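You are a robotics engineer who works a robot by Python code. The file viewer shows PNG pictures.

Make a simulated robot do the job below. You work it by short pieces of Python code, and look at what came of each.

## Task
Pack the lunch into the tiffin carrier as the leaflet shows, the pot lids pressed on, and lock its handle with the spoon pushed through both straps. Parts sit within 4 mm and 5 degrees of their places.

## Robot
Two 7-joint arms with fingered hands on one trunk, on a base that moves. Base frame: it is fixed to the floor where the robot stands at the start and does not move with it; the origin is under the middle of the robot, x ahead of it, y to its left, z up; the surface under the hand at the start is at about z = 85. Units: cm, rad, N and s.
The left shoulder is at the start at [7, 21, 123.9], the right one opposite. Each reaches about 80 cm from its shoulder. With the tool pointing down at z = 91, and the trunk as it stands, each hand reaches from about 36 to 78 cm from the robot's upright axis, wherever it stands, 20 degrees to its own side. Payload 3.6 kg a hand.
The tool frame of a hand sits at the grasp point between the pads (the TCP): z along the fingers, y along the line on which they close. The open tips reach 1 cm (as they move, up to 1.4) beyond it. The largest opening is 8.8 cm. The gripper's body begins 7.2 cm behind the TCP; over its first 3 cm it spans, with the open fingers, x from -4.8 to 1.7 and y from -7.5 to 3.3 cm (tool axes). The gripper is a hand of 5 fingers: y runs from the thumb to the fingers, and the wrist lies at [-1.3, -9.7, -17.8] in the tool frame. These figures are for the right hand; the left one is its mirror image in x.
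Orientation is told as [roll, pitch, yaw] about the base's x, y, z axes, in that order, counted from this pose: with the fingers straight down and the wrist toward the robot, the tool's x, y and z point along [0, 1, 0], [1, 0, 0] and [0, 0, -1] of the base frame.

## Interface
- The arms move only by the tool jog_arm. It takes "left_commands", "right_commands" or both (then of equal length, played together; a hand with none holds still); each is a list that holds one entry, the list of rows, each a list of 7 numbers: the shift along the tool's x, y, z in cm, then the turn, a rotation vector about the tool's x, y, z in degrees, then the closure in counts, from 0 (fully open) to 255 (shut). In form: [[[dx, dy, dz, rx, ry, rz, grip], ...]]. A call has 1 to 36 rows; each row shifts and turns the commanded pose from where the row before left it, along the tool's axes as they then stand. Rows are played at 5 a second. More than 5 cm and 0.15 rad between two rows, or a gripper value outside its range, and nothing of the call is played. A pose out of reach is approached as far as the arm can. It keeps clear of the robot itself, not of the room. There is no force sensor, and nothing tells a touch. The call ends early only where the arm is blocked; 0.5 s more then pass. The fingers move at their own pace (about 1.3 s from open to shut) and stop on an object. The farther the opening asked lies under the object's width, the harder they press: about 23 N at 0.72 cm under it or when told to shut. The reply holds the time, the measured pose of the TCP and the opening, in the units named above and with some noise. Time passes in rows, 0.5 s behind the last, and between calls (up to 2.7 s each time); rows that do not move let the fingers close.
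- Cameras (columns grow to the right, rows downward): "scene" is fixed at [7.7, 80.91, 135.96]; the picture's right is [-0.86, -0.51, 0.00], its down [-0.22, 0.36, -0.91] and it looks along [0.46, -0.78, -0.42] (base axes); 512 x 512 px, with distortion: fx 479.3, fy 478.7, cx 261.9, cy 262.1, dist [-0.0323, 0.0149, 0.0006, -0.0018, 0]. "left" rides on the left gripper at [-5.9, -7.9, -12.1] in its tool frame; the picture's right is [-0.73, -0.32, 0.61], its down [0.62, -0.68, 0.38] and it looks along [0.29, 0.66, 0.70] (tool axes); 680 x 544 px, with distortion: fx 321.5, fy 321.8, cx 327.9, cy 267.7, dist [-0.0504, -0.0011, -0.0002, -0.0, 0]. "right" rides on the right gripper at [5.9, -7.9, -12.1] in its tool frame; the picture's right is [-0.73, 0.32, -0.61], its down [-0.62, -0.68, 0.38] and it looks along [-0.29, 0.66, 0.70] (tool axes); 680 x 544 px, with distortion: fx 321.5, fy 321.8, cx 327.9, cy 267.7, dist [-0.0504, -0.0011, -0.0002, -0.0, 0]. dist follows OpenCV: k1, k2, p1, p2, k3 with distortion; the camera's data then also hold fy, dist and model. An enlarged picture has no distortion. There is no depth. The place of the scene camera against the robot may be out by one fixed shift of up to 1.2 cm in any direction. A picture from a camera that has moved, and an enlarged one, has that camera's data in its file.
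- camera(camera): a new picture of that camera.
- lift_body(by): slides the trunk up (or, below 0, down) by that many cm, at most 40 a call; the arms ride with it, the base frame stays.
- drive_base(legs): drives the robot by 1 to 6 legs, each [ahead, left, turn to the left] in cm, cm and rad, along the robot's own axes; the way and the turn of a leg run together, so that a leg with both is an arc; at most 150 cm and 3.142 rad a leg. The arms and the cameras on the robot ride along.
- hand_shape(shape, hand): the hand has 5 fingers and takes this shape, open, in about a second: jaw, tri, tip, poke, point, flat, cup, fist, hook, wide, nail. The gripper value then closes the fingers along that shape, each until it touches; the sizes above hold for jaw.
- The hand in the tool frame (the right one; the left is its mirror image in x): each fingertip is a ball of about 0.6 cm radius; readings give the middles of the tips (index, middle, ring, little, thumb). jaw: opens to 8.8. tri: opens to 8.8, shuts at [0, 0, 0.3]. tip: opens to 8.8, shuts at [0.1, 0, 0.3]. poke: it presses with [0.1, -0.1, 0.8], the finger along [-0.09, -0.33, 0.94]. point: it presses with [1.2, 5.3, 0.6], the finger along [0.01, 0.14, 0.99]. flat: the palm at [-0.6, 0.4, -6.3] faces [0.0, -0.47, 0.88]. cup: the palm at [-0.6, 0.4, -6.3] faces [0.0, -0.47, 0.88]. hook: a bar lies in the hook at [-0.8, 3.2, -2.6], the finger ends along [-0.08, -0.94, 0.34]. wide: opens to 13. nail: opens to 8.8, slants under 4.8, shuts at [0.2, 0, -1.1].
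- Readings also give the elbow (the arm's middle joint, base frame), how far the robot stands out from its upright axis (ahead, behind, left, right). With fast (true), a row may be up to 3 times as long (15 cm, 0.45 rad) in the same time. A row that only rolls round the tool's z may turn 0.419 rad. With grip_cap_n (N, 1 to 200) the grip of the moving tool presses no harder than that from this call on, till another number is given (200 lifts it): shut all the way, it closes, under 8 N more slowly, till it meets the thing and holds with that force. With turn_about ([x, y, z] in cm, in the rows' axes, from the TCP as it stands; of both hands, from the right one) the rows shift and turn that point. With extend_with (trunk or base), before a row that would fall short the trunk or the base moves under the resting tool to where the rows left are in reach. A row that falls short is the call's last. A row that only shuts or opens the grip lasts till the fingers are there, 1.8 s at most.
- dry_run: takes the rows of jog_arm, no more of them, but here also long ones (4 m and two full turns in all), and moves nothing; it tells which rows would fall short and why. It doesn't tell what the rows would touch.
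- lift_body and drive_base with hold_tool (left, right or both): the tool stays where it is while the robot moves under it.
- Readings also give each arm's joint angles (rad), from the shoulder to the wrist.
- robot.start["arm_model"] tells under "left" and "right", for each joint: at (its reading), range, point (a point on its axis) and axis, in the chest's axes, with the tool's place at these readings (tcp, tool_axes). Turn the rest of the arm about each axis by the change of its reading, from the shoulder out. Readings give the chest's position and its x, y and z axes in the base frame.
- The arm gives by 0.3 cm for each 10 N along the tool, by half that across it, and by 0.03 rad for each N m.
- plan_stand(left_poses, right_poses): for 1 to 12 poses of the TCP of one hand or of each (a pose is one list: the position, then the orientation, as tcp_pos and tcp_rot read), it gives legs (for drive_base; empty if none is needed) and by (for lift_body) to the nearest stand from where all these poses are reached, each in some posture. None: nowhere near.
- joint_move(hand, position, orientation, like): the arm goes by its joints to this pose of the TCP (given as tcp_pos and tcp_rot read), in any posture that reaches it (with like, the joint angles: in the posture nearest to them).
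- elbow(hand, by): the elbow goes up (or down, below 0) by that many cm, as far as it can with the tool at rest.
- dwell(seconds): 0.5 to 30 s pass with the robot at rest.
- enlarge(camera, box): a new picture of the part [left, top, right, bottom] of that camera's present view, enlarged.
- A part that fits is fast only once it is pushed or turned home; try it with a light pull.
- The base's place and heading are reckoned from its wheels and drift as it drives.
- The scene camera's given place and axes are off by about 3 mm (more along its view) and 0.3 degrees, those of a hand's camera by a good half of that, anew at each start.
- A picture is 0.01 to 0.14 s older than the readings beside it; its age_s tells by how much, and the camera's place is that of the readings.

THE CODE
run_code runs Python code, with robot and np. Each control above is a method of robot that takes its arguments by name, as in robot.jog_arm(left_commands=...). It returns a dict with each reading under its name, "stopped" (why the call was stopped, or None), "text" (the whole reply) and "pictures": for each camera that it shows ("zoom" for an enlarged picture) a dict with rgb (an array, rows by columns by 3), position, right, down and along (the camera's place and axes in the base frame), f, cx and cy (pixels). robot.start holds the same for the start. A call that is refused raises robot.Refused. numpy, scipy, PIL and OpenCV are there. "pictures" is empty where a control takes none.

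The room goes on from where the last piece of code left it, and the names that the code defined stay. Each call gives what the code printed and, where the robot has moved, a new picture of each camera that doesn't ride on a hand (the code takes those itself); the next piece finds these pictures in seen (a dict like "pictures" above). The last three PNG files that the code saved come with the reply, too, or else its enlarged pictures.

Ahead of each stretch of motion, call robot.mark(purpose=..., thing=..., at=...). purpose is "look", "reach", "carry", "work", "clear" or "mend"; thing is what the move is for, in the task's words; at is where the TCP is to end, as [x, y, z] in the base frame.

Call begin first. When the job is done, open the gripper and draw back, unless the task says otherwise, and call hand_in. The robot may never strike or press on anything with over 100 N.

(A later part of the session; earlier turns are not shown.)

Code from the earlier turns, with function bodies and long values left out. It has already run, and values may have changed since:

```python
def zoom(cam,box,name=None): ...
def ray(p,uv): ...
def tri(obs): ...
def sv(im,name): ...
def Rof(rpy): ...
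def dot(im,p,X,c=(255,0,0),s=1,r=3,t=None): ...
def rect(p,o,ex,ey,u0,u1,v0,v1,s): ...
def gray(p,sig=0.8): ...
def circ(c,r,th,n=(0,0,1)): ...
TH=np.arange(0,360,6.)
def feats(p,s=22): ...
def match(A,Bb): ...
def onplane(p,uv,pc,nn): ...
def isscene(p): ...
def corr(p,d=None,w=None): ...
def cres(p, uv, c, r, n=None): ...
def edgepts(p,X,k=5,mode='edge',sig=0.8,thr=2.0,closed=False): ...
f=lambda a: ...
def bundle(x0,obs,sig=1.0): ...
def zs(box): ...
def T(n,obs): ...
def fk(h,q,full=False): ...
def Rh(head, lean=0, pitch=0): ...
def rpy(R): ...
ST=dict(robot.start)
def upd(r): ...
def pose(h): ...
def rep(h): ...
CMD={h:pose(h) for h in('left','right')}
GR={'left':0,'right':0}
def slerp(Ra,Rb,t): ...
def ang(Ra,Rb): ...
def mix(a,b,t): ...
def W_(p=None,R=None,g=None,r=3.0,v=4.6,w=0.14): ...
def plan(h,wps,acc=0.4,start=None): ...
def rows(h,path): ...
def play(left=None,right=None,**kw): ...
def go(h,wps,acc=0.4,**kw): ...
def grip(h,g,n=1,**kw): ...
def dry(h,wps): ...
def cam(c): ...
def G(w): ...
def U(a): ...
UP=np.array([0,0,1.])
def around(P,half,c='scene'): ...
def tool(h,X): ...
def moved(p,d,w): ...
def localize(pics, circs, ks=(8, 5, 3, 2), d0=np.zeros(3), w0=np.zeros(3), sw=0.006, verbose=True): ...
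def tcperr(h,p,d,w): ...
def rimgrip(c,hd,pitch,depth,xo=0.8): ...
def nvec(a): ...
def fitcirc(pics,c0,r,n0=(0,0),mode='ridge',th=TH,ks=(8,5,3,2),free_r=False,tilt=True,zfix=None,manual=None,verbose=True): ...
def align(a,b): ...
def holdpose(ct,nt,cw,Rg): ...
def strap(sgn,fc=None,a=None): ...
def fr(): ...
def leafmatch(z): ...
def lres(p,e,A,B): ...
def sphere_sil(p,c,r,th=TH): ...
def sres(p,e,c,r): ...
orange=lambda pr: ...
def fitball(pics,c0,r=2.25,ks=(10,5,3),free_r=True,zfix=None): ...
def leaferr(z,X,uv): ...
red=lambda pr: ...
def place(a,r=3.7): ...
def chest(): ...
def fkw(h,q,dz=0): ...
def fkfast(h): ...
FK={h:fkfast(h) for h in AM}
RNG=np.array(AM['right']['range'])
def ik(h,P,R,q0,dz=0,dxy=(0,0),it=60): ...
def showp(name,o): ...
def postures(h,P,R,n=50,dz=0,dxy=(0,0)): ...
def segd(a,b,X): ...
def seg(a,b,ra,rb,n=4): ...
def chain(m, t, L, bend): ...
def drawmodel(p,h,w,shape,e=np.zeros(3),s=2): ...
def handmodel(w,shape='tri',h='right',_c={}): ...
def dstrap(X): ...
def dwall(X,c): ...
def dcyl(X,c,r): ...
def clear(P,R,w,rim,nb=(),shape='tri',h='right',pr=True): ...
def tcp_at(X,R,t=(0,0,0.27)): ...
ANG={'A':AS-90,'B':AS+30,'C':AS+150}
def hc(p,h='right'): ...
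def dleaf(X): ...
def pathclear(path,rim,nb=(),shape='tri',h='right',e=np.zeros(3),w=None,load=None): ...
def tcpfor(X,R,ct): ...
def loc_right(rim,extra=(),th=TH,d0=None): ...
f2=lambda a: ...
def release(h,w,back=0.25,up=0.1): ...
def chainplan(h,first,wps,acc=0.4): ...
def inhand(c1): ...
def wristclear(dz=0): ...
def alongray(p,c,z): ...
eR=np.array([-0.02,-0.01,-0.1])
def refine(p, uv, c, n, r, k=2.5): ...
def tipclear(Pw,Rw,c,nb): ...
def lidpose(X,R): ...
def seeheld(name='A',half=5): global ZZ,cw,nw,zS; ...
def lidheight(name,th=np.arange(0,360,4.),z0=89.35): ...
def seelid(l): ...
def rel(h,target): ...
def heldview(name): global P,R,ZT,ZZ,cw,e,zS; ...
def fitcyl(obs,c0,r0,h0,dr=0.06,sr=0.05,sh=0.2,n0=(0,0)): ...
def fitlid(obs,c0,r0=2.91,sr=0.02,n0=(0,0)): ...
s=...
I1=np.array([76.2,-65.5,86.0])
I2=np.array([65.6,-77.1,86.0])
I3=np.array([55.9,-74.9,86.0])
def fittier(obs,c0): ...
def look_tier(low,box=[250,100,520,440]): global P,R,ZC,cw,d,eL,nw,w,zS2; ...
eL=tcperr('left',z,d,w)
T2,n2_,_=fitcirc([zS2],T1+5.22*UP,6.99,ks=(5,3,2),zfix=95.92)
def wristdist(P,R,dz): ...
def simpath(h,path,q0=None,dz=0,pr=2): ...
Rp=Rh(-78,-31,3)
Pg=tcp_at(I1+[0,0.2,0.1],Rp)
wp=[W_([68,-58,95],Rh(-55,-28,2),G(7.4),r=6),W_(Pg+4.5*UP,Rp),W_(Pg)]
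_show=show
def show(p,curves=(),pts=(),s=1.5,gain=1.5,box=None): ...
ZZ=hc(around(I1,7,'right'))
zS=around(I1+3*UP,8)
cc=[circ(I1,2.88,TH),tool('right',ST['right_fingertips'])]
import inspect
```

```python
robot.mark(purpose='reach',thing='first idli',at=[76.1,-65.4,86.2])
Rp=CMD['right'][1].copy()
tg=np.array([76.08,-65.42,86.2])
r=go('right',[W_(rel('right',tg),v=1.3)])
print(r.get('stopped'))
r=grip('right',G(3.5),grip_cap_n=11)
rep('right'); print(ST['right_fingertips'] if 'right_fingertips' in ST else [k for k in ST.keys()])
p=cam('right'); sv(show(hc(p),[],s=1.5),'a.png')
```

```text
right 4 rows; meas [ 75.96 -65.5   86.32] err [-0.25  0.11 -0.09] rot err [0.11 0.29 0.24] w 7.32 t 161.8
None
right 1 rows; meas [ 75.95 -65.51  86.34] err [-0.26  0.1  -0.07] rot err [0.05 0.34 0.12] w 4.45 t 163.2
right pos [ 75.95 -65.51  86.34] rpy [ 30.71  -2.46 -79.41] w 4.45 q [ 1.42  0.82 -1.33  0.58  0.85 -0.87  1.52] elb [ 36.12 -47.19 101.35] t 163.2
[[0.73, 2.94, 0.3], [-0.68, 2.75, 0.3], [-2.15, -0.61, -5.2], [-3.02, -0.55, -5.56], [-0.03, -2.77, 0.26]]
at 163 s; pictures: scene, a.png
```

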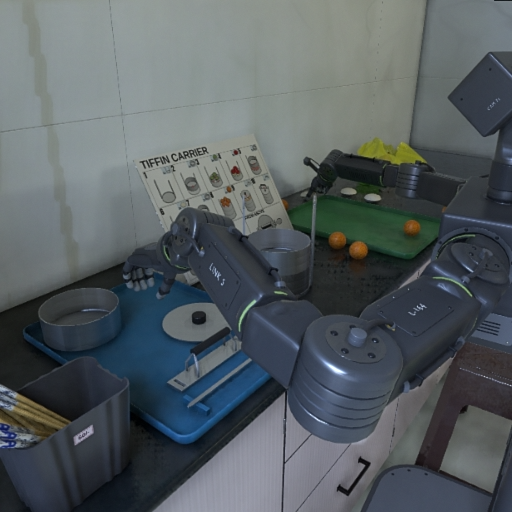

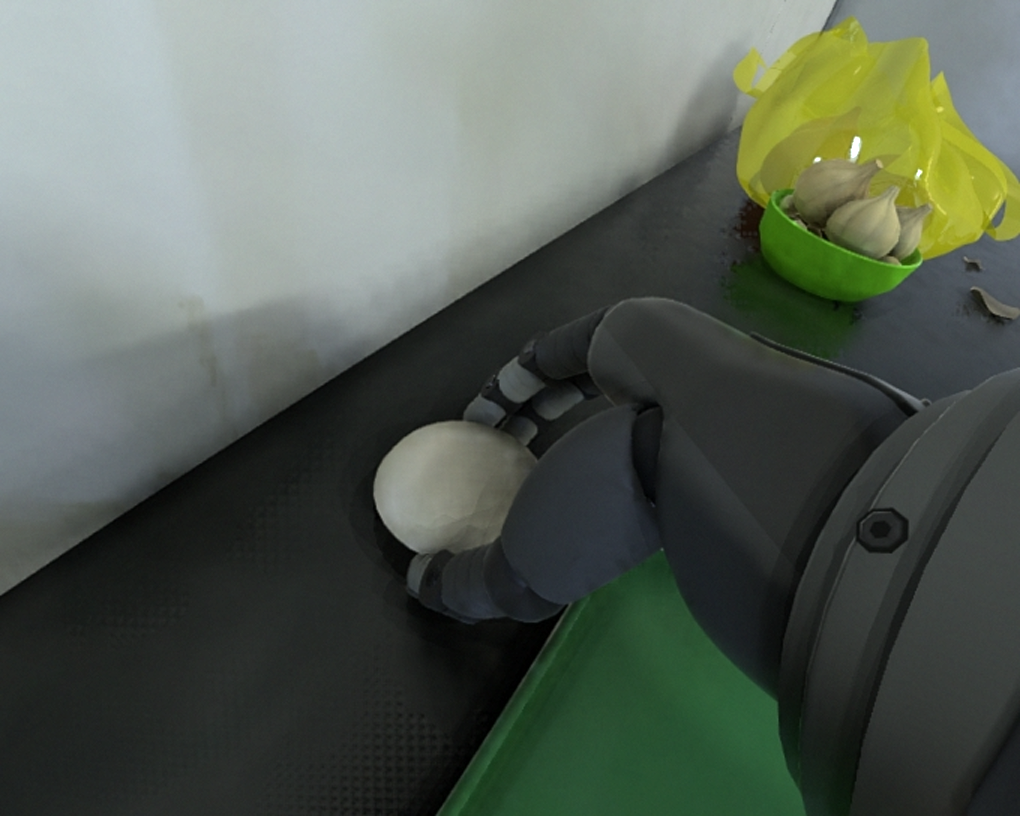

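```python
z=zoom('right',[220,250,400,420]); z=hc(z)
P,R=pose('right')
tips=np.array([[0.73,2.94,0.3],[-0.68,2.75,0.3],[-0.03,-2.77,0.26]])
cw=P+R@np.array([0,0,0.27])
sv(show(z,[circ(np.array([76.0,-65.5,86.15]),2.88,TH)],pts=[P+R@t for t in tips],s=1.5,gain=1.3),'a.png')
s=around(I1,35)
sv(show(s,[],s=1.5,gain=1.8),'b.png')
print(z['rgb'].shape)
```

```text
Traceback (most recent call last):
  File "code97", line 5, in <module>
    sv(show(z,[circ(np.array([76.0,-65.5,86.15]),2.88,TH)],pts=[P+R@t for t in tips],s=1.5,gain=1.3),'a.png')
       ~~~~^^^^^^^^^^^^^^^^^^^^^^^^^^^^^^^^^^^^^^^^^^^^^^^^^^^^^^^^^^^^^^^^^^^^^^^^^^^^^^^^^^^^^^^^^
  File "code93", line 3, in show
    def show(p,curves=(),pts=(),s=1.5,gain=1.5,box=None): return _show(p,curves,pts,s,float(gain),box)
                                                                 ~~~~~^^^^^^^^^^^^^^^^^^^^^^^^^^^^^^^^
  File "code10", line 20, in show
    u=(np.array(u)-o+.5)*s-.5; cv2.circle(im,(int(round(u[0])),int(round(u[1]))),1,(255,255,0),-1)
       ~~~~~~~~~~~^~
ValueError: operands could not be broadcast together with shapes (3,) (2,)
at 163 s; pictures: 402_zoom.png
```

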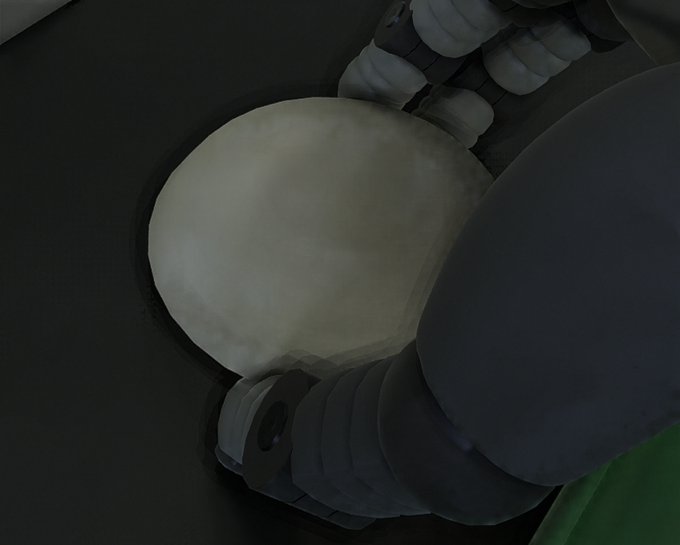

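```python
def sph(p,c,r):
    d=c-np.array(p['position']); d/=np.linalg.norm(d); return circ(c,r,TH,d)
cur=[circ(np.array([76.0,-65.5,86.15]),2.88,TH)]+[sph(z,P+R@t,0.6) for t in tips]
sv(show(z,cur,s=1.5,gain=1.6),'a.png')
s=around(I1,35)
cur=[circ(np.array([76.0,-65.6,86.0]),2.88,TH)]+[sph(s,P+R@t+[0,-.2,-.3],0.6) for t in tips]
sv(show(s,cur,s=1.5,gain=1.8),'b.png')
print([P+R@t for t in tips])
```

```text
[array([ 77.26, -68.25,  86.58]), array([ 76.04, -68.32,  85.85]), array([ 75.55, -62.78,  85.98])]
at 163 s; pictures: a.png, b.png
```

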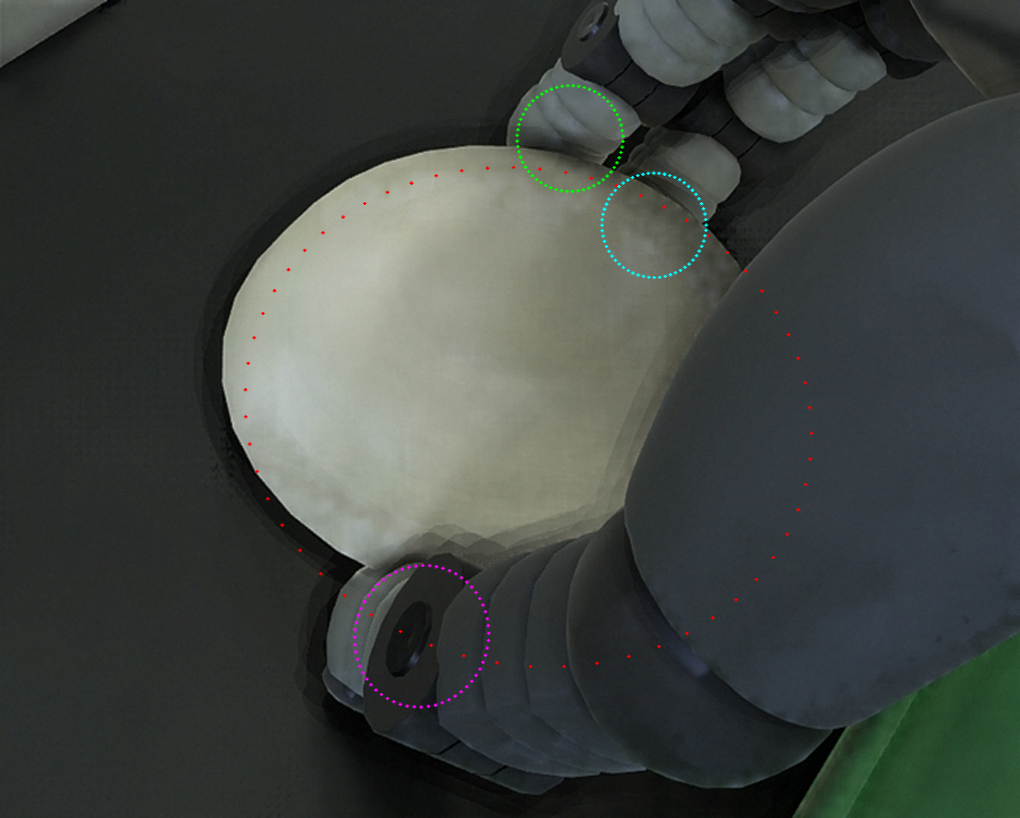

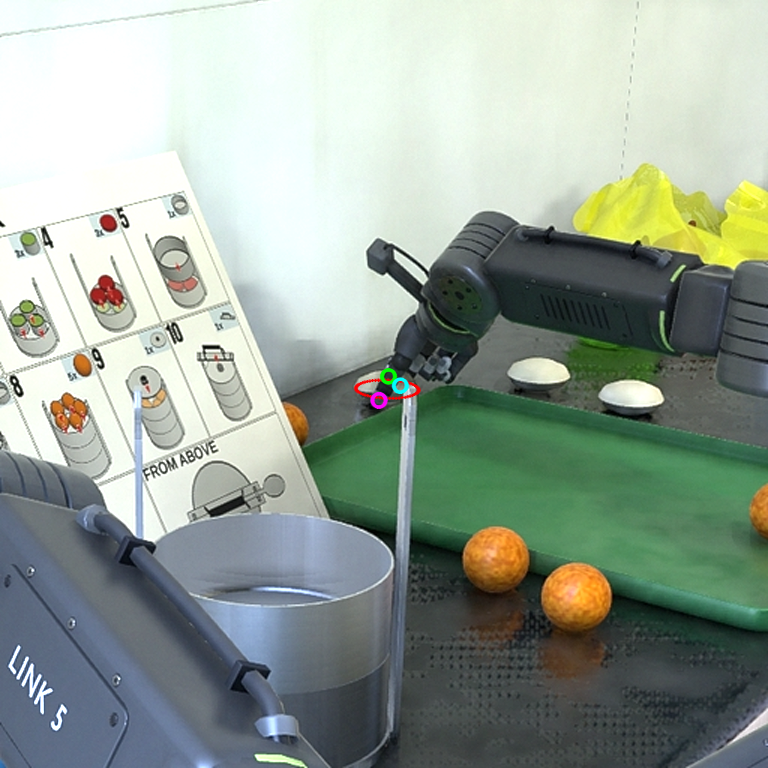

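```python
s=around(I1+[0,0,1],7)
cur=[circ(np.array([76.0,-65.6,86.0]),2.88,TH)]
sv(show(s,cur,s=1.5,gain=2.0),'b.png')
print({k:v for k,v in ST.items() if 'right' in k})
```

```text
{'right_tcp_pos': [75.95, -65.51, 86.34], 'right_tcp_rot': [0.536, -0.043, -1.386], 'right_grip_width': 4.45, 'right_shape': 'tri', 'right_fingertips': [[0.73, 2.94, 0.3], [-0.68, 2.75, 0.3], [-2.15, -0.61, -5.2], [-3.02, -0.55, -5.56], [-0.03, -2.77, 0.26]], 'right_joint angles': [1.422, 0.82, -1.328, 0.585, 0.852, -0.871, 1.52], 'right_elbow': [36.12, -47.19, 101.35], "right joints allow a turn about the tool's z of": [0.175, -0.698]}
at 163 s; pictures: b.png
```

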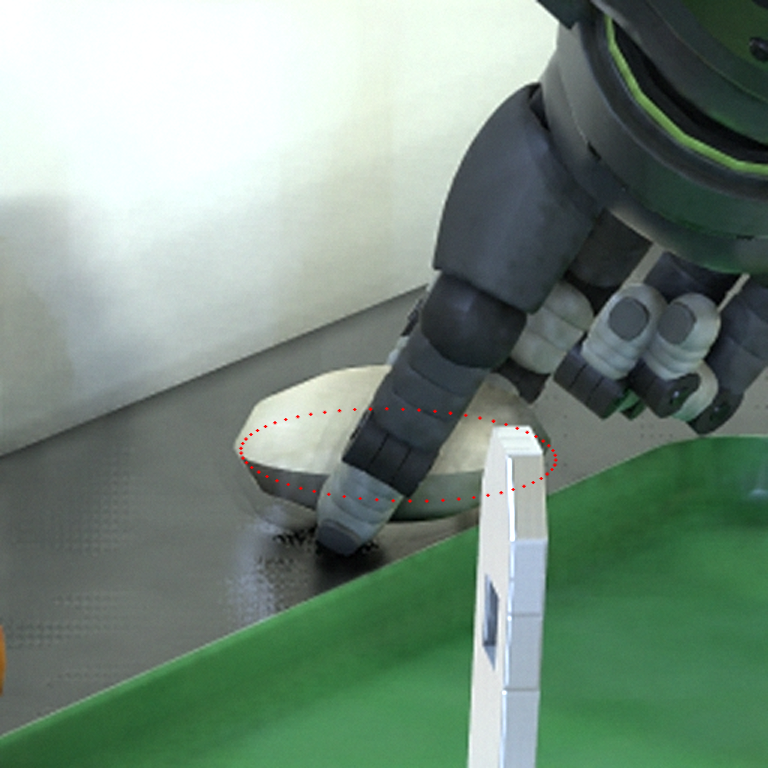

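```python
print(ANG)
def pl2(a,r=3.65,T=None):
    T=T2 if T is None else T
    return np.array([T[0],T[1],0])+r*U(a)
IC=pl2(183.6)+[0,0,90.98+1.2]
print(IC)
for hd,ln,pt in [(94,-31,3),(94,-25,3),(94,-15,3),(85,-31,3),(80,-25,3),(70,-25,3)]:
    Rr=Rh(hd,ln,pt); Pp=tcp_at(IC+[0,0,0.2],Rr,(0,0,0.2))
    print(hd,ln,clear(Pp,Rr,4.45,T2),clear(Pp,Rr,6.0,T2),wristdist(Pp,Rr,0))
Rc=Rh(94,-31,3); Pc=tcp_at(IC+[0,0,0.2],Rc,(0,0,0.2))
P0=CMD['right'][0]
wps=[W_(P0+[-0.7,0,5],v=2),W_([66,-48,102],Rh(-20,-31,3)),W_([57,-24,102],Rh(70,-31,3)),W_([54.8,-13,100.5],Rc),W_([52.3,-4.5,99.5],Rc),W_(Pc+[0.8,0,4],Rc)]
path=plan('right',wps); print(len(path)); simpath('right',path); pathclear(path,T2,w=4.45,load=(np.array([0,0,.2]),2.9))
```

```text
{'A': -56.4, 'B': 63.6, 'C': 183.6}
[49.96 -3.04 92.18]
94 -31 {'strap': (2.08, 'thumb'), 'wall': (1.16, 'index'), 'nb': (9, '')} {'strap': (1.7, 'thumb'), 'wall': (0.79, 'index'), 'nb': (9, '')} 49.31826534847713
94 -25 {'strap': (2.08, 'thumb'), 'wall': (1.05, 'index'), 'nb': (9, '')} {'strap': (1.71, 'thumb'), 'wall': (0.73, 'index'), 'nb': (9, '')} 47.866678687555655
94 -15 {'strap': (1.91, 'thumb'), 'wall': (0.88, 'index'), 'nb': (9, '')} {'strap': (1.73, 'thumb'), 'wall': (0.55, 'index'), 'nb': (9, '')} 45.27482672072038
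85 -31 {'strap': (1.67, 'thumb'), 'wall': (0.95, 'thumb'), 'nb': (9, '')} {'strap': (1.24, 'thumb'), 'wall': (0.49, 'thumb'), 'nb': (9, '')} 47.27982639094302
80 -25 {'strap': (1.26, 'thumb'), 'wall': (0.62, 'thumb'), 'nb': (9, '')} {'strap': (0.95, 'thumb'), 'wall': (0.18, 'thumb'), 'nb': (9, '')} 44.749538921165474
70 -25 {'strap': (0.75, 'thumb'), 'wall': (0.13, 'thumb'), 'nb': (9, '')} {'strap': (0.31, 'thumb'), 'wall': (-0.26, 'thumb'), 'nb': (9, '')} 42.40708947381099
29
[ 76.06 -65.61  87.51] err 0.00 q [ 1.45  0.8  -1.32  0.53  0.86 -0.87  1.48] elbow [ 36.85 -46.6  102.01]
[ 75.32 -65.14  91.28] err 0.00 q [ 1.5   0.88 -1.32  0.68  0.86 -0.96  1.48] elbow [ 35.27 -48.41 103.38]
[ 73.13 -61.19  94.06] err 0.00 q [ 1.49  1.06 -1.28  1.04  0.97 -1.    1.37] elbow [ 30.83 -52.1  103.72]
[ 70.57 -56.46  96.91] err 0.00 q [ 1.51  1.18 -1.24  1.26  1.16 -1.01  1.15] elbow [ 27.61 -54.02 104.25]
[ 68.01 -51.72  99.76] err 0.00 q [ 1.53  1.24 -1.19  1.38  1.38 -1.05  0.89] elbow [ 25.9  -54.83 104.78]
[ 65.68 -47.12 101.97] err 0.00 q [ 1.55  1.26 -1.15  1.43  1.59 -1.11  0.65] elbow [ 25.55 -54.98 105.14]
[ 64.11 -42.95 102.  ] err 0.00 q [ 1.53  1.23 -1.12  1.42  1.78 -1.17  0.4 ] elbow [ 26.34 -54.63 104.93]
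[ 62.55 -38.79 102.  ] err 0.00 q [ 1.51  1.17 -1.09  1.4   1.93 -1.26  0.18] elbow [ 27.97 -53.83 104.72]
[ 60.99 -34.63 102.  ] err 0.00 q [ 1.51  1.08 -1.07  1.37  2.04 -1.37  0.  ] elbow [ 30.24 -52.5  104.53]
[ 59.43 -30.47 102.  ] err 0.12 q [ 1.66  1.01 -1.31  1.33  2.25 -1.41 -0.2 ] elbow [ 32.15 -51.04 106.63]
[ 57.87 -26.31 102.  ] err 0.40 q [ 1.92  0.89 -1.74  1.28  2.55 -1.41 -0.47] elbow [ 33.91 -48.66 111.06]
[ 56.36 -20.82 101.57] err 1.12 q [ 2.1   0.67 -2.11  1.25  2.86 -1.41 -0.77] elbow [ 36.33 -43.81 115.71]
[ 54.83 -13.38 100.56] err 3.76 q [ 2.01  0.47 -2.02  1.18  2.86 -1.41 -0.85] elbow [ 39.82 -38.17 115.25]
[52.4  -5.07 99.37] err 0.01 q [ 1.98  0.34 -1.95  1.26  2.86 -1.36 -0.76] elbow [ 41.28 -34.43 114.93]
[50.86 -3.05 96.55] err 0.00 q [ 1.95  0.33 -1.96  1.34  2.85 -1.25 -0.75] elbow [ 41.66 -34.12 114.16]
[52.4  -5.07 99.37] strap (3.29, 'palm') wall (2.92, 'thumb') nb (9, '') leaf 13.7 load: strap 2.1 wall 3.6
[51.29 -3.48 97.43] strap (2.66, 'palm') wall (2.34, 'thumb') nb (9, '') leaf 13.8 load: strap 2.1 wall 2.0
[50.86 -3.05 96.55] strap (2.75, 'thumb') wall (2.06, 'index') nb (9, '') leaf 13.7 load: strap 2.0 wall 1.3
at 163 s; pictures: none, as the robot has not moved
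```

```python
print(RNG)
def armclear(h,q,dz=0,dxy=(0,0)):
    c,A=chest(); c=c+[dxy[0],dxy[1],dz]; p,r,pts,axs=FK[h](np.array(q)); pts=c+pts@A.T
    el=pts[3]; wr=c+A@(p+r@np.array([-1.3 if h=='right' else 1.3,-9.7,-17.8]))
    X=el+np.linspace(0,1,15)[:,None]*(wr-el)
    return (dstrap(X)-5.0).min(),(dleaf(X)-5).min(),el
def bestik(h,P,R,dz=0,q0=None,dxy=(0,0)):
    best=None; rs=np.random.RandomState(0)
    q00=np.array(ST[h+'_joint angles']) if q0 is None else q0
    for k in range(5):
        q,e,pts=ik(h,P,R,q00 if k==0 else np.clip(q00+rs.randn(7)*0.4,RNG[:,0],RNG[:,1]),dz,dxy)
        if e<0.05:
            m=np.minimum(q-RNG[:,0],RNG[:,1]-q).min()
            if best is None or m>best[1]: best=(q,m)
            if m>0.15: break
    return best
for nm,a in ANG.items():
    X=pl2(a)+[0,0,92.38]
    for ln in (-31,33):
        for base in (a-90,a+90):
            for dh in (-15,0,15):
                hd=(base+dh+180)%360-180
                Rr=Rh(hd,ln,3); Pp=tcp_at(X,Rr,(0,0,0.2)); o=clear(Pp,Rr,6.0,T2)
                if min(o['strap'][0],o['wall'][0])<-0.1: continue
                b=bestik('right',Pp,Rr)
                print(nm,'lean',ln,'hd %.0f'%hd,o['strap'],o['wall'],None if b is None else ('marg %.2f'%b[1],b[0],np.round(armclear('right',b[0])[:2],1),armclear('right',b[0])[2]))
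```

```text
[[-1.15  2.97]
 [-0.4   2.57]
 [-2.57  2.57]
 [ 0.03  2.51]
 [-2.86  2.86]
 [-1.41  1.41]
 [-3.    3.  ]]
A lean 33 hd 19 (0.02, 'flange') (0.06, 'middle') ('marg 0.00', array([ 2.17,  0.11, -2.02,  1.92,  1.21, -1.41,  1.3 ]), array([ 0.6, 28.6]), array([ 39.65, -27.41, 120.42]))
B lean -31 hd -41 (1.47, 'flange') (0.19, 'thumb') ('marg 0.00', array([ 2.14,  0.07, -1.99,  1.97,  1.19, -1.41,  2.87]), array([ 2. , 30.1]), array([ 40.05, -26.25, 119.78]))
B lean 33 hd 139 (2.26, 'little') (0.06, 'middle') ('marg 0.51', array([ 1.99,  0.39, -2.05,  1.57, -0.29,  0.81,  1.06]), array([ 5.9, 14.9]), array([ 40.85, -35.76, 115.01]))
B lean 33 hd 154 (1.54, 'thumb') (0.75, 'middle') ('marg 0.19', array([ 1.67,  0.37, -1.6 ,  1.38, -0.67,  1.22,  1.11]), array([ 7.2, 12.1]), array([ 43.02, -34.93, 106.96]))
B lean 33 hd 169 (0.81, 'thumb') (0.24, 'thumb') None
C lean -31 hd 79 (0.92, 'thumb') (0.19, 'thumb') ('marg 0.21', array([ 1.44,  0.51, -1.3 ,  1.61,  2.11, -1.21, -0.16]), array([ 7.3, 13.9]), array([ 41.47, -39.15, 101.17]))
C lean -31 hd 94 (1.68, 'thumb') (0.81, 'index') ('marg 0.16', array([ 1.69,  0.4 , -1.67,  1.42,  2.51, -1.25, -0.58]), array([ 8.2, 11.7]), array([ 42.64, -36.05, 107.41]))
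C lean -31 hd 109 (2.57, 'thumb') (0.19, 'index') ('marg 0.03', array([ 2.09,  0.06, -2.43,  1.23,  0.14,  1.38,  1.88]), array([ 5.5, 10.1]), array([ 41.3 , -26.49, 117.42]))
C lean 33 hd -86 (0.61, 'flange') (0.75, 'middle') None
C lean 33 hd -71 (2.13, 'little') (0.24, 'thumb') None
at 163 s; pictures: none, as the robot has not moved
```

```python
robot.mark(purpose='carry',thing='first idli',at=[50.1,-3.0,92.6])
P0=CMD['right'][0].copy()
r=go('right',[W_(P0+[-0.4,0,3],v=1.6),W_(P0+[-2.0,2.5,7.5],v=3)])
rep('right'); print(ST['right_fingertips'])
P,R=pose('right')
z=hc(zoom('right',[220,250,400,420])); s=around(P,7)
sv(show(z,[],s=1.5,gain=1.6),'a.png'); sv(show(s,[],s=1.5,gain=1.8),'b.png')
```

```text
right 5 rows; meas [ 74.33 -63.22  93.89] err [ 0.12 -0.11 -0.02] rot err [0.11 0.29 0.07] w 3.79 t 164.8
right pos [ 74.33 -63.22  93.89] rpy [ 30.77  -2.41 -79.47] w 3.79 q [ 1.52  0.96 -1.3   0.92  0.8  -1.13  1.59] elb [ 33.47 -50.2  104.  ] t 164.8
[[0.77, 2.61, 0.5], [-0.7, 2.52, 0.24], [-2.1, -0.35, -5.51], [-3.13, -0.49, -6.03], [-0.01, -2.65, 0.3]]
at 165 s; pictures: scene, a.png, b.png
```

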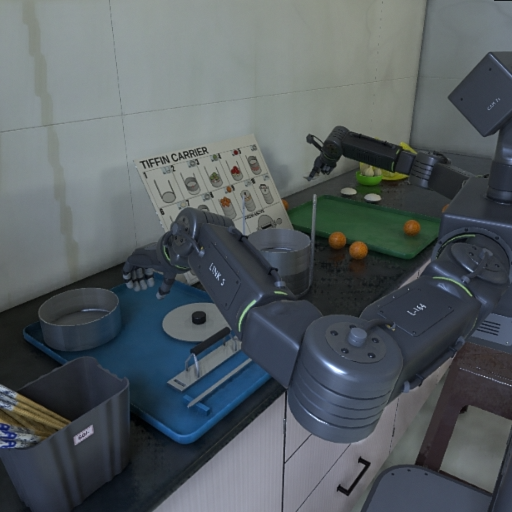

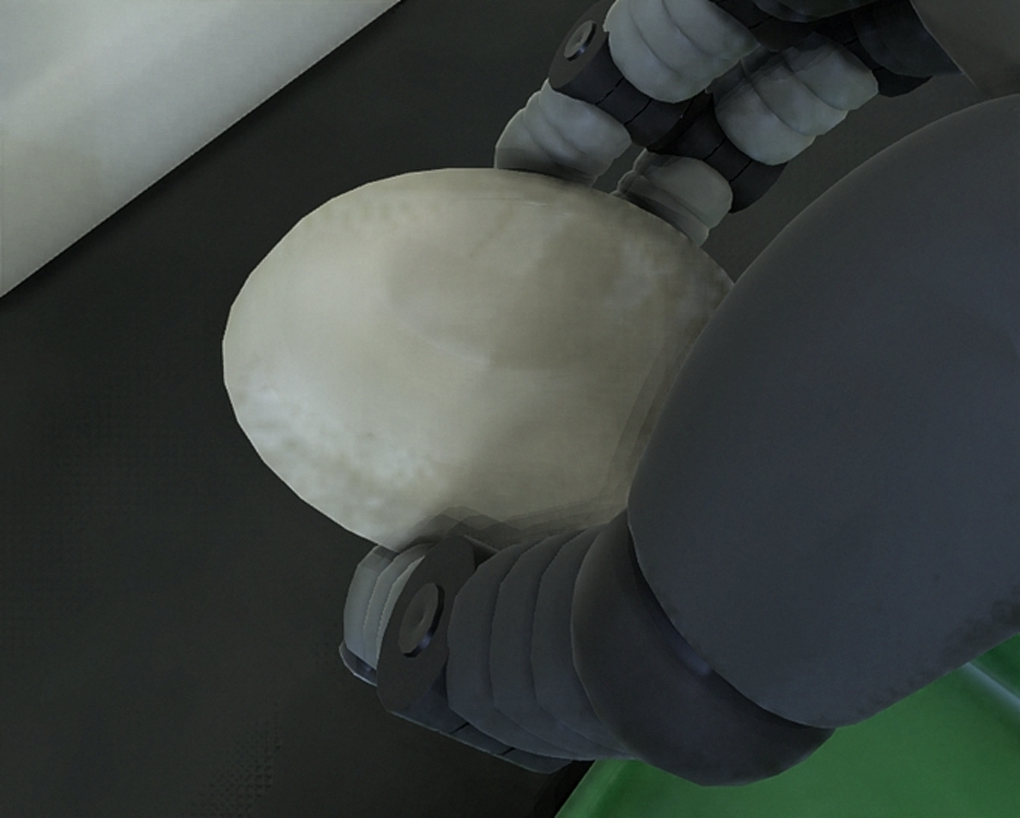

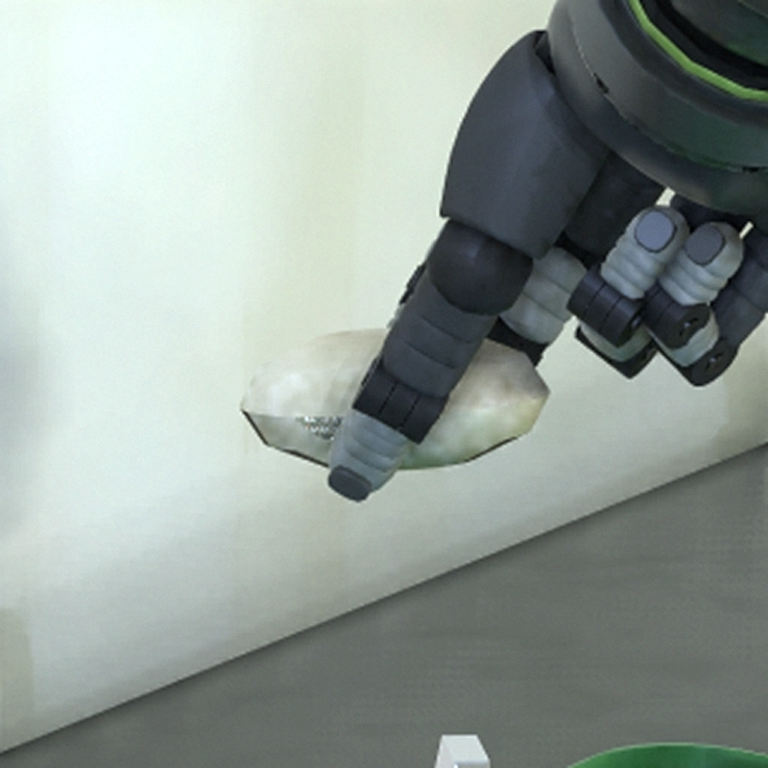

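```python
Rc=Rh(90,-29,3); Pc=tcp_at(IC+[0,0,0.2],Rc,(0,0,0.0))
print(clear(Pc,Rc,4.5,T2),clear(Pc,Rc,6.0,T2))
wps=[W_([67,-46,99],Rh(-20,-24,3)),W_([59,-24,99.5],Rh(62,-20,3)),W_([55.3,-13,99.5],Rh(86,-24,3)),W_([52.3,-4.5,99.0],Rc),W_(Pc+[0.6,0,3.5],Rc)]
path=plan('right',wps); print(len(path)); simpath('right',path); pathclear(path,T2,w=4.45,load=(np.array([0,0,.0]),3.1))
print(dry('right',wps))
```

```text
{'strap': (1.84, 'thumb'), 'wall': (1.12, 'thumb'), 'nb': (9, '')} {'strap': (1.41, 'thumb'), 'wall': (0.67, 'thumb'), 'nb': (9, '')}
26
[ 73.97 -62.53  94.08] err 0.00 q [ 1.51  0.97 -1.29  0.94  0.81 -1.11  1.58] elbow [ 33.14 -50.38 103.9 ]
[ 72.41 -58.84  95.18] err 0.00 q [ 1.5   1.08 -1.28  1.17  0.91 -1.1   1.44] elbow [ 30.34 -52.45 103.94]
[ 70.47 -54.24  96.55] err 0.00 q [ 1.51  1.17 -1.25  1.34  1.07 -1.08  1.22] elbow [ 28.09 -53.79 104.21]
[ 68.54 -49.64  97.92] err 0.00 q [ 1.52  1.21 -1.22  1.44  1.26 -1.09  0.97] elbow [ 26.98 -54.35 104.55]
[ 66.68 -45.12  99.01] err 0.00 q [ 1.53  1.21 -1.2   1.49  1.44 -1.11  0.72] elbow [ 26.83 -54.42 104.77]
[ 65.15 -40.91  99.12] err 0.00 q [ 1.52  1.2  -1.17  1.52  1.62 -1.12  0.47] elbow [ 27.24 -54.22 104.59]
[ 63.62 -36.7   99.21] err 0.00 q [ 1.5   1.15 -1.14  1.52  1.77 -1.18  0.23] elbow [ 28.49 -53.57 104.39]
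[ 62.09 -32.49  99.31] err 0.00 q [ 1.5   1.07 -1.12  1.5   1.89 -1.26  0.02] elbow [ 30.45 -52.38 104.2 ]
[ 60.56 -28.28  99.4 ] err 0.00 q [ 1.5   0.97 -1.11  1.47  1.99 -1.36 -0.16] elbow [ 32.92 -50.57 104.09]
[ 58.96 -23.85  99.49] err 0.02 q [ 1.59  0.87 -1.24  1.42  2.13 -1.41 -0.34] elbow [ 35.26 -48.41 105.6 ]
[ 56.65 -17.    99.5 ] err 0.03 q [ 1.72  0.72 -1.46  1.39  2.33 -1.41 -0.49] elbow [ 38.14 -44.69 108.23]
[53.86 -8.92 99.26] err 0.00 q [ 1.76  0.52 -1.55  1.35  2.46 -1.39 -0.53] elbow [ 41.02 -39.41 109.51]
[51.04 -3.45 96.75] err 0.00 q [ 1.72  0.43 -1.57  1.42  2.45 -1.29 -0.47] elbow [ 42.27 -36.77 108.46]
[50.56 -3.04 95.88] err 0.00 q [ 1.71  0.43 -1.57  1.44  2.44 -1.26 -0.46] elbow [ 42.3  -36.83 108.1 ]
[ 55.35 -13.16  99.47] strap (6.65, 'index') wall (2.65, 'middle') nb (9, '') leaf 13.7 load: strap 5.9 wall 3.6
[53.86 -8.92 99.26] strap (4.9, 'index') wall (2.91, 'thumb') nb (9, '') leaf 14.2 load: strap 2.8 wall 3.3
[52.34 -4.94 98.73] strap (3.41, 'thumb') wall (2.41, 'thumb') nb (9, '') leaf 14.7 load: strap 2.0 wall 3.1
[51.04 -3.45 96.75] strap (2.53, 'thumb') wall (1.91, 'thumb') nb (9, '') leaf 14.8 load: strap 1.8 wall 1.4
[50.56 -3.04 95.88] strap (2.34, 'thumb') wall (1.69, 'thumb') nb (9, '') leaf 14.8 load: strap 1.6 wall 0.8
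26 x 1 every row is in reach
right fingertips at the last pose, as now bent (base frame): [[49.8, -0.5, 96.0], [51.0, -0.6, 95.4], [55.0, -3.8, 99.6], [56.1, -3.9, 99.6], [50.3, -5.7, 95.5]]
{'stopped': None, 'text': 'every row is in reach\nright fingertips at the last pose, as now bent (base frame): [[49.8, -0.5, 96.0], [51.0, -0.6, 95.4], [55.0, -3.8, 99.6], [56.1, -3.9, 99.6], [50.3, -5.7, 95.5]]', 'every row is in reach': '', 'right fingertips at the last pose, as now bent (base frame)': [[49.8, -0.5, 96.0], [51.0, -0.6, 95.4], [55.0, -3.8, 99.6], [56.1, -3.9, 99.6], [50.3, -5.7, 95.5]], 'pictures': {}}
at 165 s; pictures: scene
```

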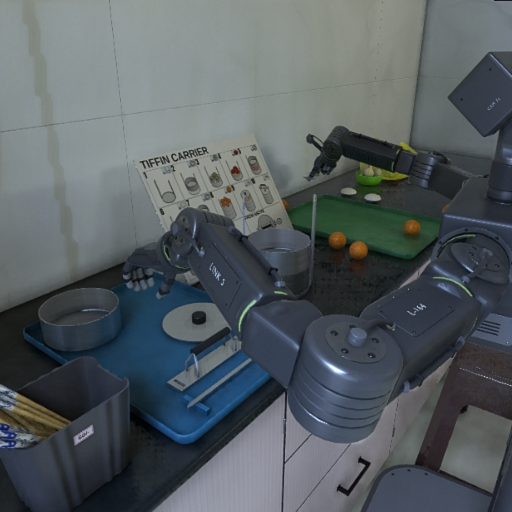

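```python
wps[-1]['v']=2.5
r=go('right',wps,grip_cap_n=5)
print(r.get('stopped')); rep('right'); print(ST['right_fingertips'])
P,R=pose('right')
p=hc(cam('right'))
sv(show(p,[circ(T2,7.0,TH)],s=1.5,gain=1.5),'a.png')
s=around(P,9); sv(show(s,[circ(T2,7.0,TH)],s=1.5,gain=1.8),'b.png')
```

```text
right 26 rows; meas [50.55 -3.18 95.97] err [-0.01 -0.14  0.09] rot err [ 0.01  0.02 -0.14] w 3.83 t 171.4
None
right pos [50.55 -3.18 95.97] rpy [29.05 -2.64 88.41] w 3.83 q [ 1.71  0.44 -1.56  1.47  2.43 -1.25 -0.44] elb [ 42.2  -37.14 107.78] t 171.4
[[0.65, 2.64, 0.28], [-0.7, 2.52, 0.24], [-2.19, -0.45, -5.14], [-3.1, -0.62, -5.71], [-0.01, -2.65, 0.3]]
at 171 s; pictures: scene, a.png, b.png
```

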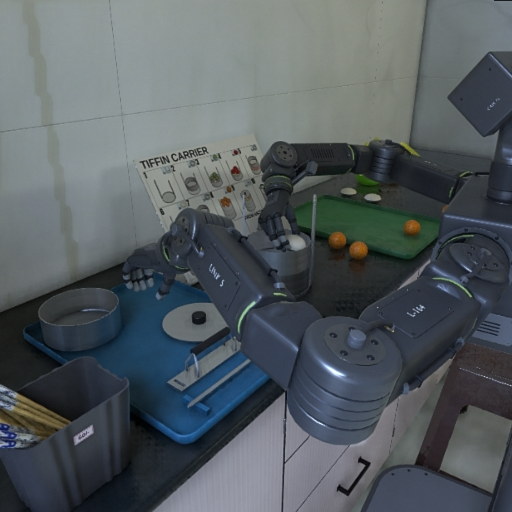

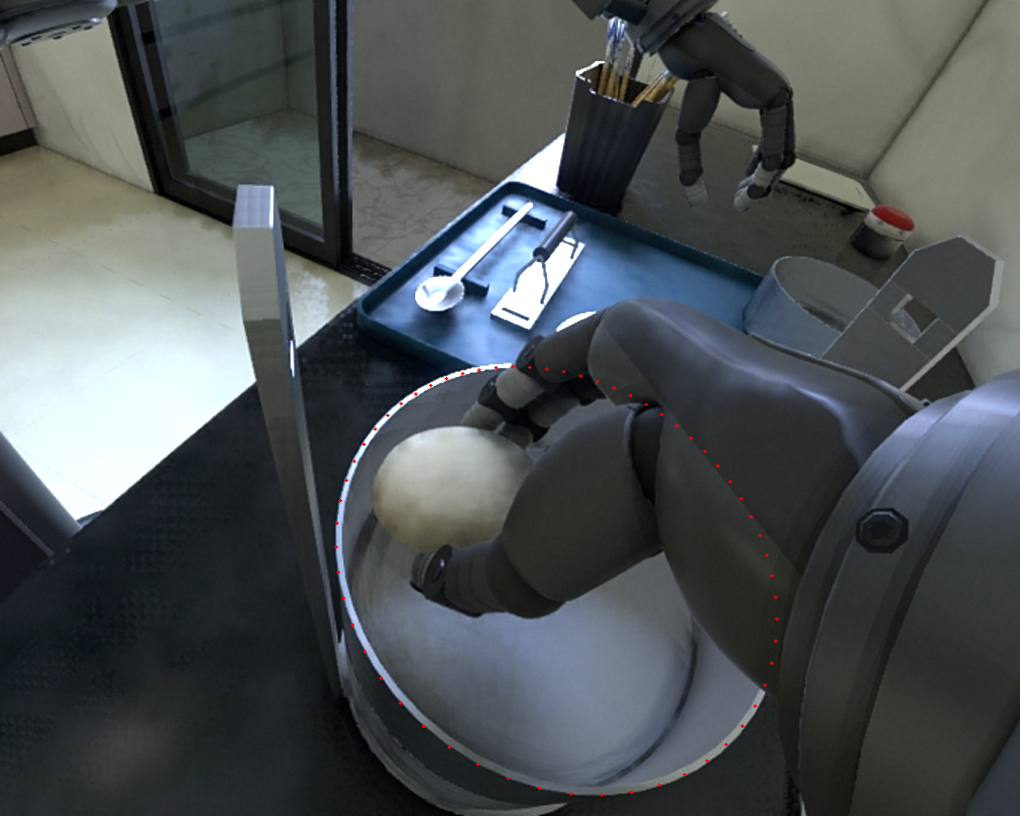

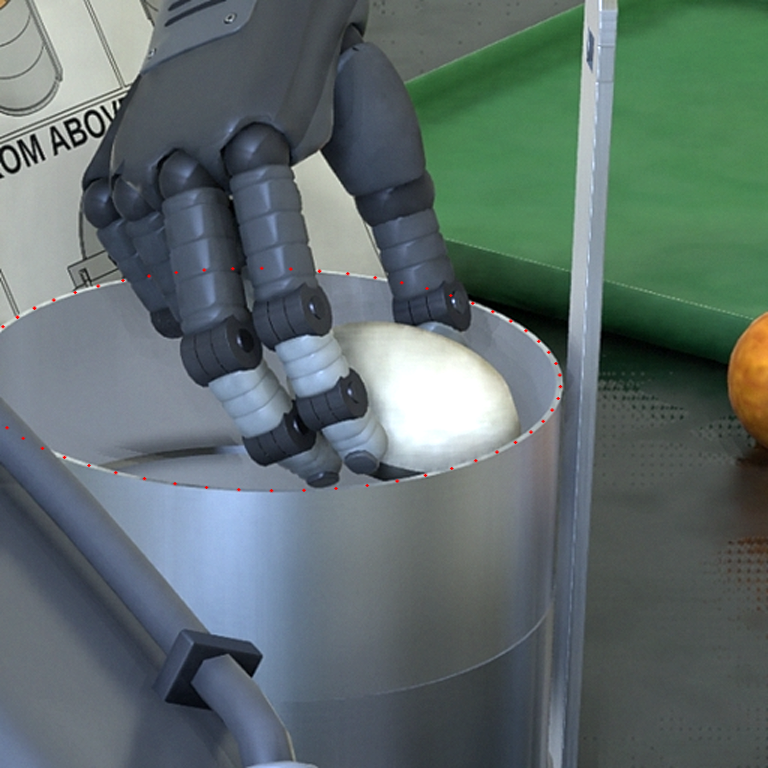

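```python
z=hc(zoom('right',[220,250,400,420])); s=around(P+[0,0,0.3],4.5)
def ellsil(p,c,n,a=2.88,cc=1.3,S=None):
    n=np.array(n,float)/np.linalg.norm(n)
    M=a*np.eye(3)+(cc-a)*np.outer(n,n) if S is None else S
    v=np.linalg.solve(M,np.array(p['position'])-c); d=np.linalg.norm(v); v/=d
    return c+circ(v/d,np.sqrt(1-1/d**2),TH,v)@M.T
c0=P+[0,0,0.3]
sv(show(z,[ellsil(z,c0,UP)],s=1.5,gain=1.3),'a.png'); sv(show(s,[ellsil(s,c0,UP)],s=1.5,gain=1.2),'b.png')
```

```text
at 171 s; pictures: a.png, b.png
```

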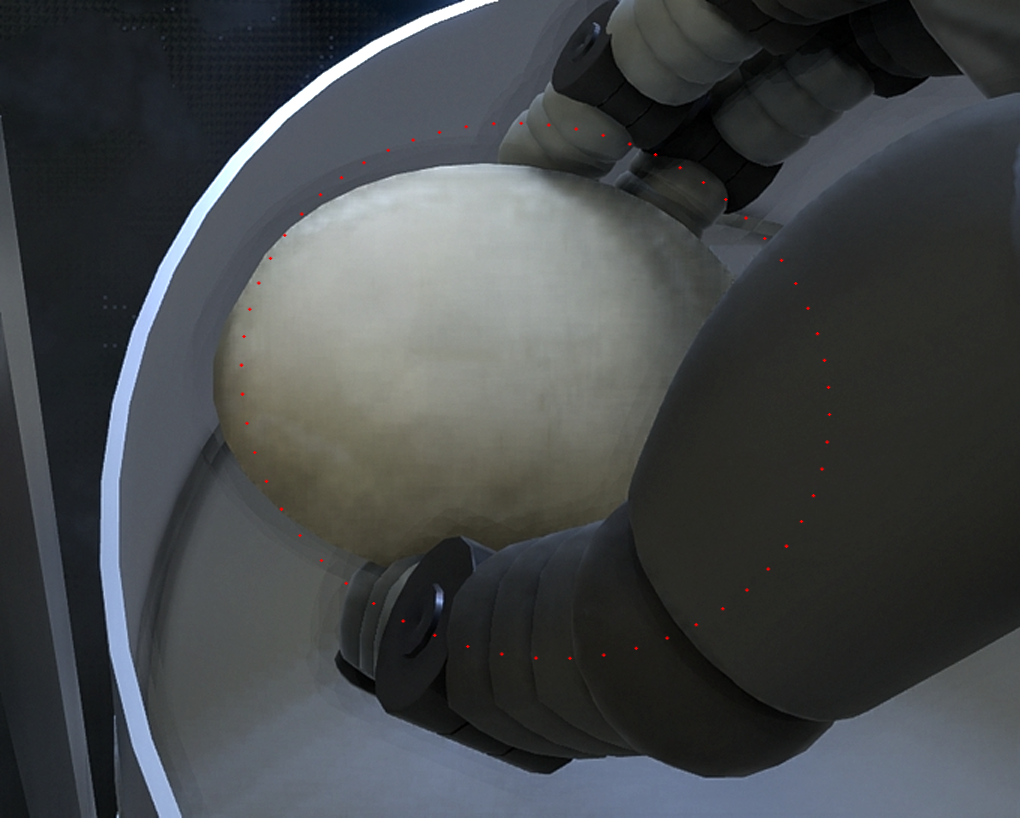

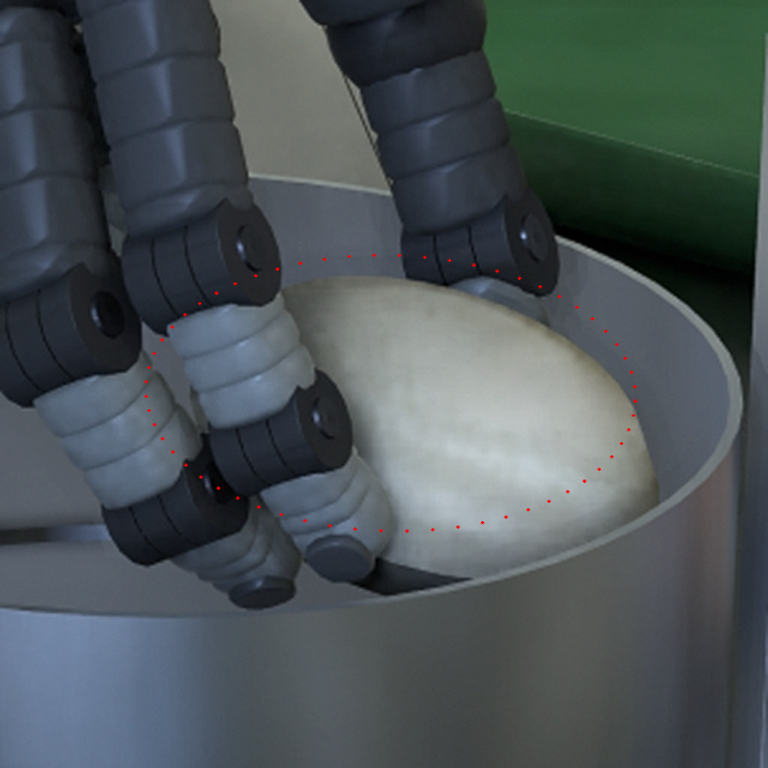

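```python
from scipy.optimize import least_squares
def pxs(L,s=1.5): return (np.array(L,float)+.5)/s-.5
def silres(p,uv,c,n,a=2.88,cc=1.3):
    n=n/np.linalg.norm(n); Mi=np.linalg.inv(a*np.eye(3)+(cc-a)*np.outer(n,n)); o=Mi@(np.array(p['position'])-c); out=[]
    for u in uv:
        d=ray(p,u); d=d[1] if isinstance(d,tuple) else d
        dd=Mi@d; dd/=np.linalg.norm(dd); X=o-(o@dd)*dd; m=np.linalg.norm(X)
        out.append((m-1)/np.linalg.norm(Mi.T@(X/m)))
    return np.array(out)
def fitidli(obs,c0,n0=(0,0),a=2.88,cc=1.3):
    fn=lambda x: np.concatenate([silres(p,uv,x[:3],np.r_[x[3:5],1],a,cc) for p,uv in obs])
    r=least_squares(fn,np.r_[c0,n0],loss='soft_l1',f_scale=0.05); n=np.r_[r.x[3:5],1]; n/=np.linalg.norm(n)
    print('c',r.x[:3],'n',n,'tilt %.1f'%np.degrees(np.arccos(n[2])),'rms %.3f'%np.sqrt(np.mean(r.fun**2))); return r.x[:3],n
uz=pxs([(215,375),(228,310),(262,250),(300,215),(350,185),(420,168),(490,164),(560,170),(620,188),(690,230),(730,275),(225,440),(262,485),(310,530),(365,560)])
us=pxs([(290,287),(350,277),(420,282),(500,305),(570,345),(620,395),(650,450),(658,495),(195,400)])
ci,ni=fitidli([(z,uz),(s,us)],c0,(-0.1,0.4))
sv(show(z,[ellsil(z,ci,ni)],s=1.5,gain=1.3),'a.png'); sv(show(s,[ellsil(s,ci,ni),circ(ci,2.88,TH,ni)],s=1.5,gain=1.2),'b.png')
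print(R.T@(ci-P),R.T@ni)
```

```text
c [50.04 -2.76 95.59] n [-0.2   0.26  0.95] tilt 18.8 rms 0.072
[0.26 0.39 0.61] [ 0.63  0.29 -0.72]
at 171 s; pictures: a.png, b.png
```

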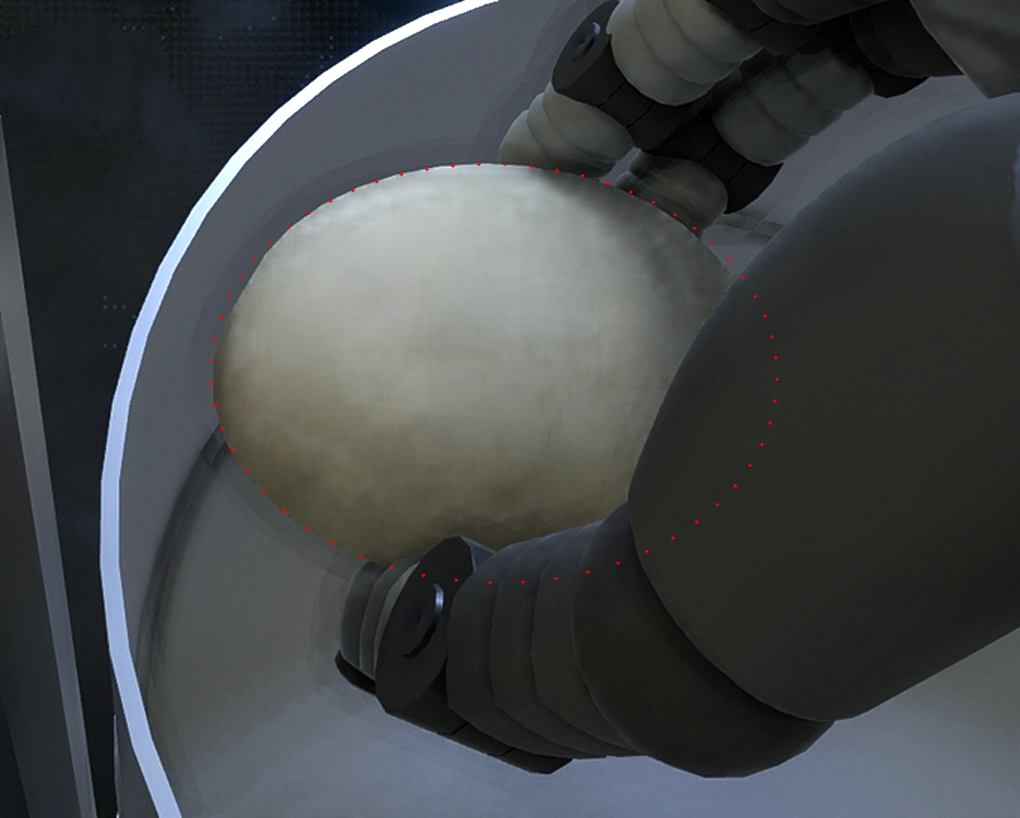

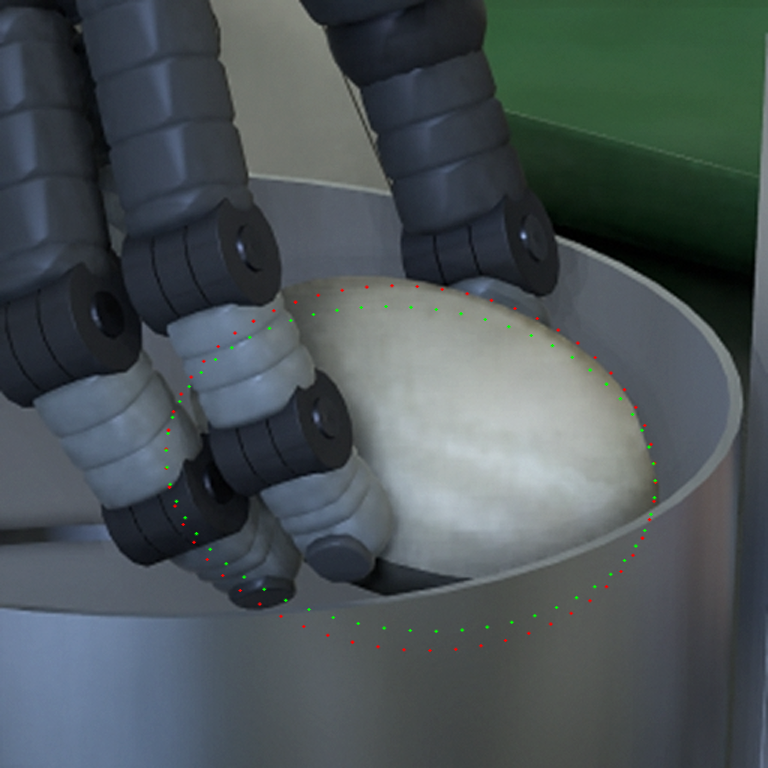

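```python
def shapeM(n,ty,ax,ay,cc):
    n=n/np.linalg.norm(n); y=ty-(ty@n)*n; y/=np.linalg.norm(y); x=np.cross(y,n); B=np.c_[x,y,n]; return B@np.diag([ax,ay,cc])@B.T,B
def silresM(p,uv,c,M):
    Mi=np.linalg.inv(M); o=Mi@(np.array(p['position'])-c); out=[]
    for u in uv:
        d=ray(p,u); d=d[1] if isinstance(d,tuple) else d
        dd=Mi@d; dd/=np.linalg.norm(dd); X=o-(o@dd)*dd; m=np.linalg.norm(X); out.append((m-1)/np.linalg.norm(Mi.T@(X/m)))
    return np.array(out)
def fitoval(obs,eq,c0,ty,n0=(0,0)):
    def fn(x):
        n=np.r_[x[3:5],1]; M,B=shapeM(n,ty,*x[5:8]); o=[silresM(p,uv,x[:3],M) for p,uv in obs]
        for p,uv in eq:
            for u in uv:
                d=ray(p,u); d=d[1] if isinstance(d,tuple) else d; O=np.array(p['position']); X=O+d*((x[:3]-O)@n)/(d@n); l=B.T@(X-x[:3])
                o.append([(np.hypot(l[0]/x[5],l[1]/x[6])-1)*1.2])
        o.append([(x[5]-2.95)*.3,(x[6]-2.5)*.05,(x[7]-1.4)*.5]); return np.concatenate(o)
    r=least_squares(fn,np.r_[c0,n0,2.95,2.4,1.4],loss='soft_l1',f_scale=0.05); x=r.x; n=np.r_[x[3:5],1]; n/=np.linalg.norm(n)
    print('c',x[:3],'n',n,'tilt %.1f'%np.degrees(np.arccos(n[2])),'axes',x[5:],'rms %.3f'%np.sqrt(np.mean(r.fun**2))); return x[:3],n,shapeM(n,ty,*x[5:8])[0]
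ci,ni,M=fitoval([(z,uz),(s,us)],[(s,pxs([(385,560),(430,570),(470,577)]))],c0,R[:,1],(-0.1,0.2))
sv(show(z,[ellsil(z,ci,ni,S=M)],s=1.5,gain=1.3),'a.png'); sv(show(s,[ellsil(s,ci,ni,S=M),ci+circ(np.zeros(3),1,TH,ni)@M.T],s=1.5,gain=1.2),'b.png')
print(R.T@(ci-P),R.T@ni)
```

```text
c [49.99 -3.01 95.81] n [-0.25  0.11  0.96] tilt 15.9 axes [2.83 2.48 1.4 ] rms 0.020
[0.41 0.15 0.42] [ 0.69  0.15 -0.71]
at 171 s; pictures: a.png, b.png
```

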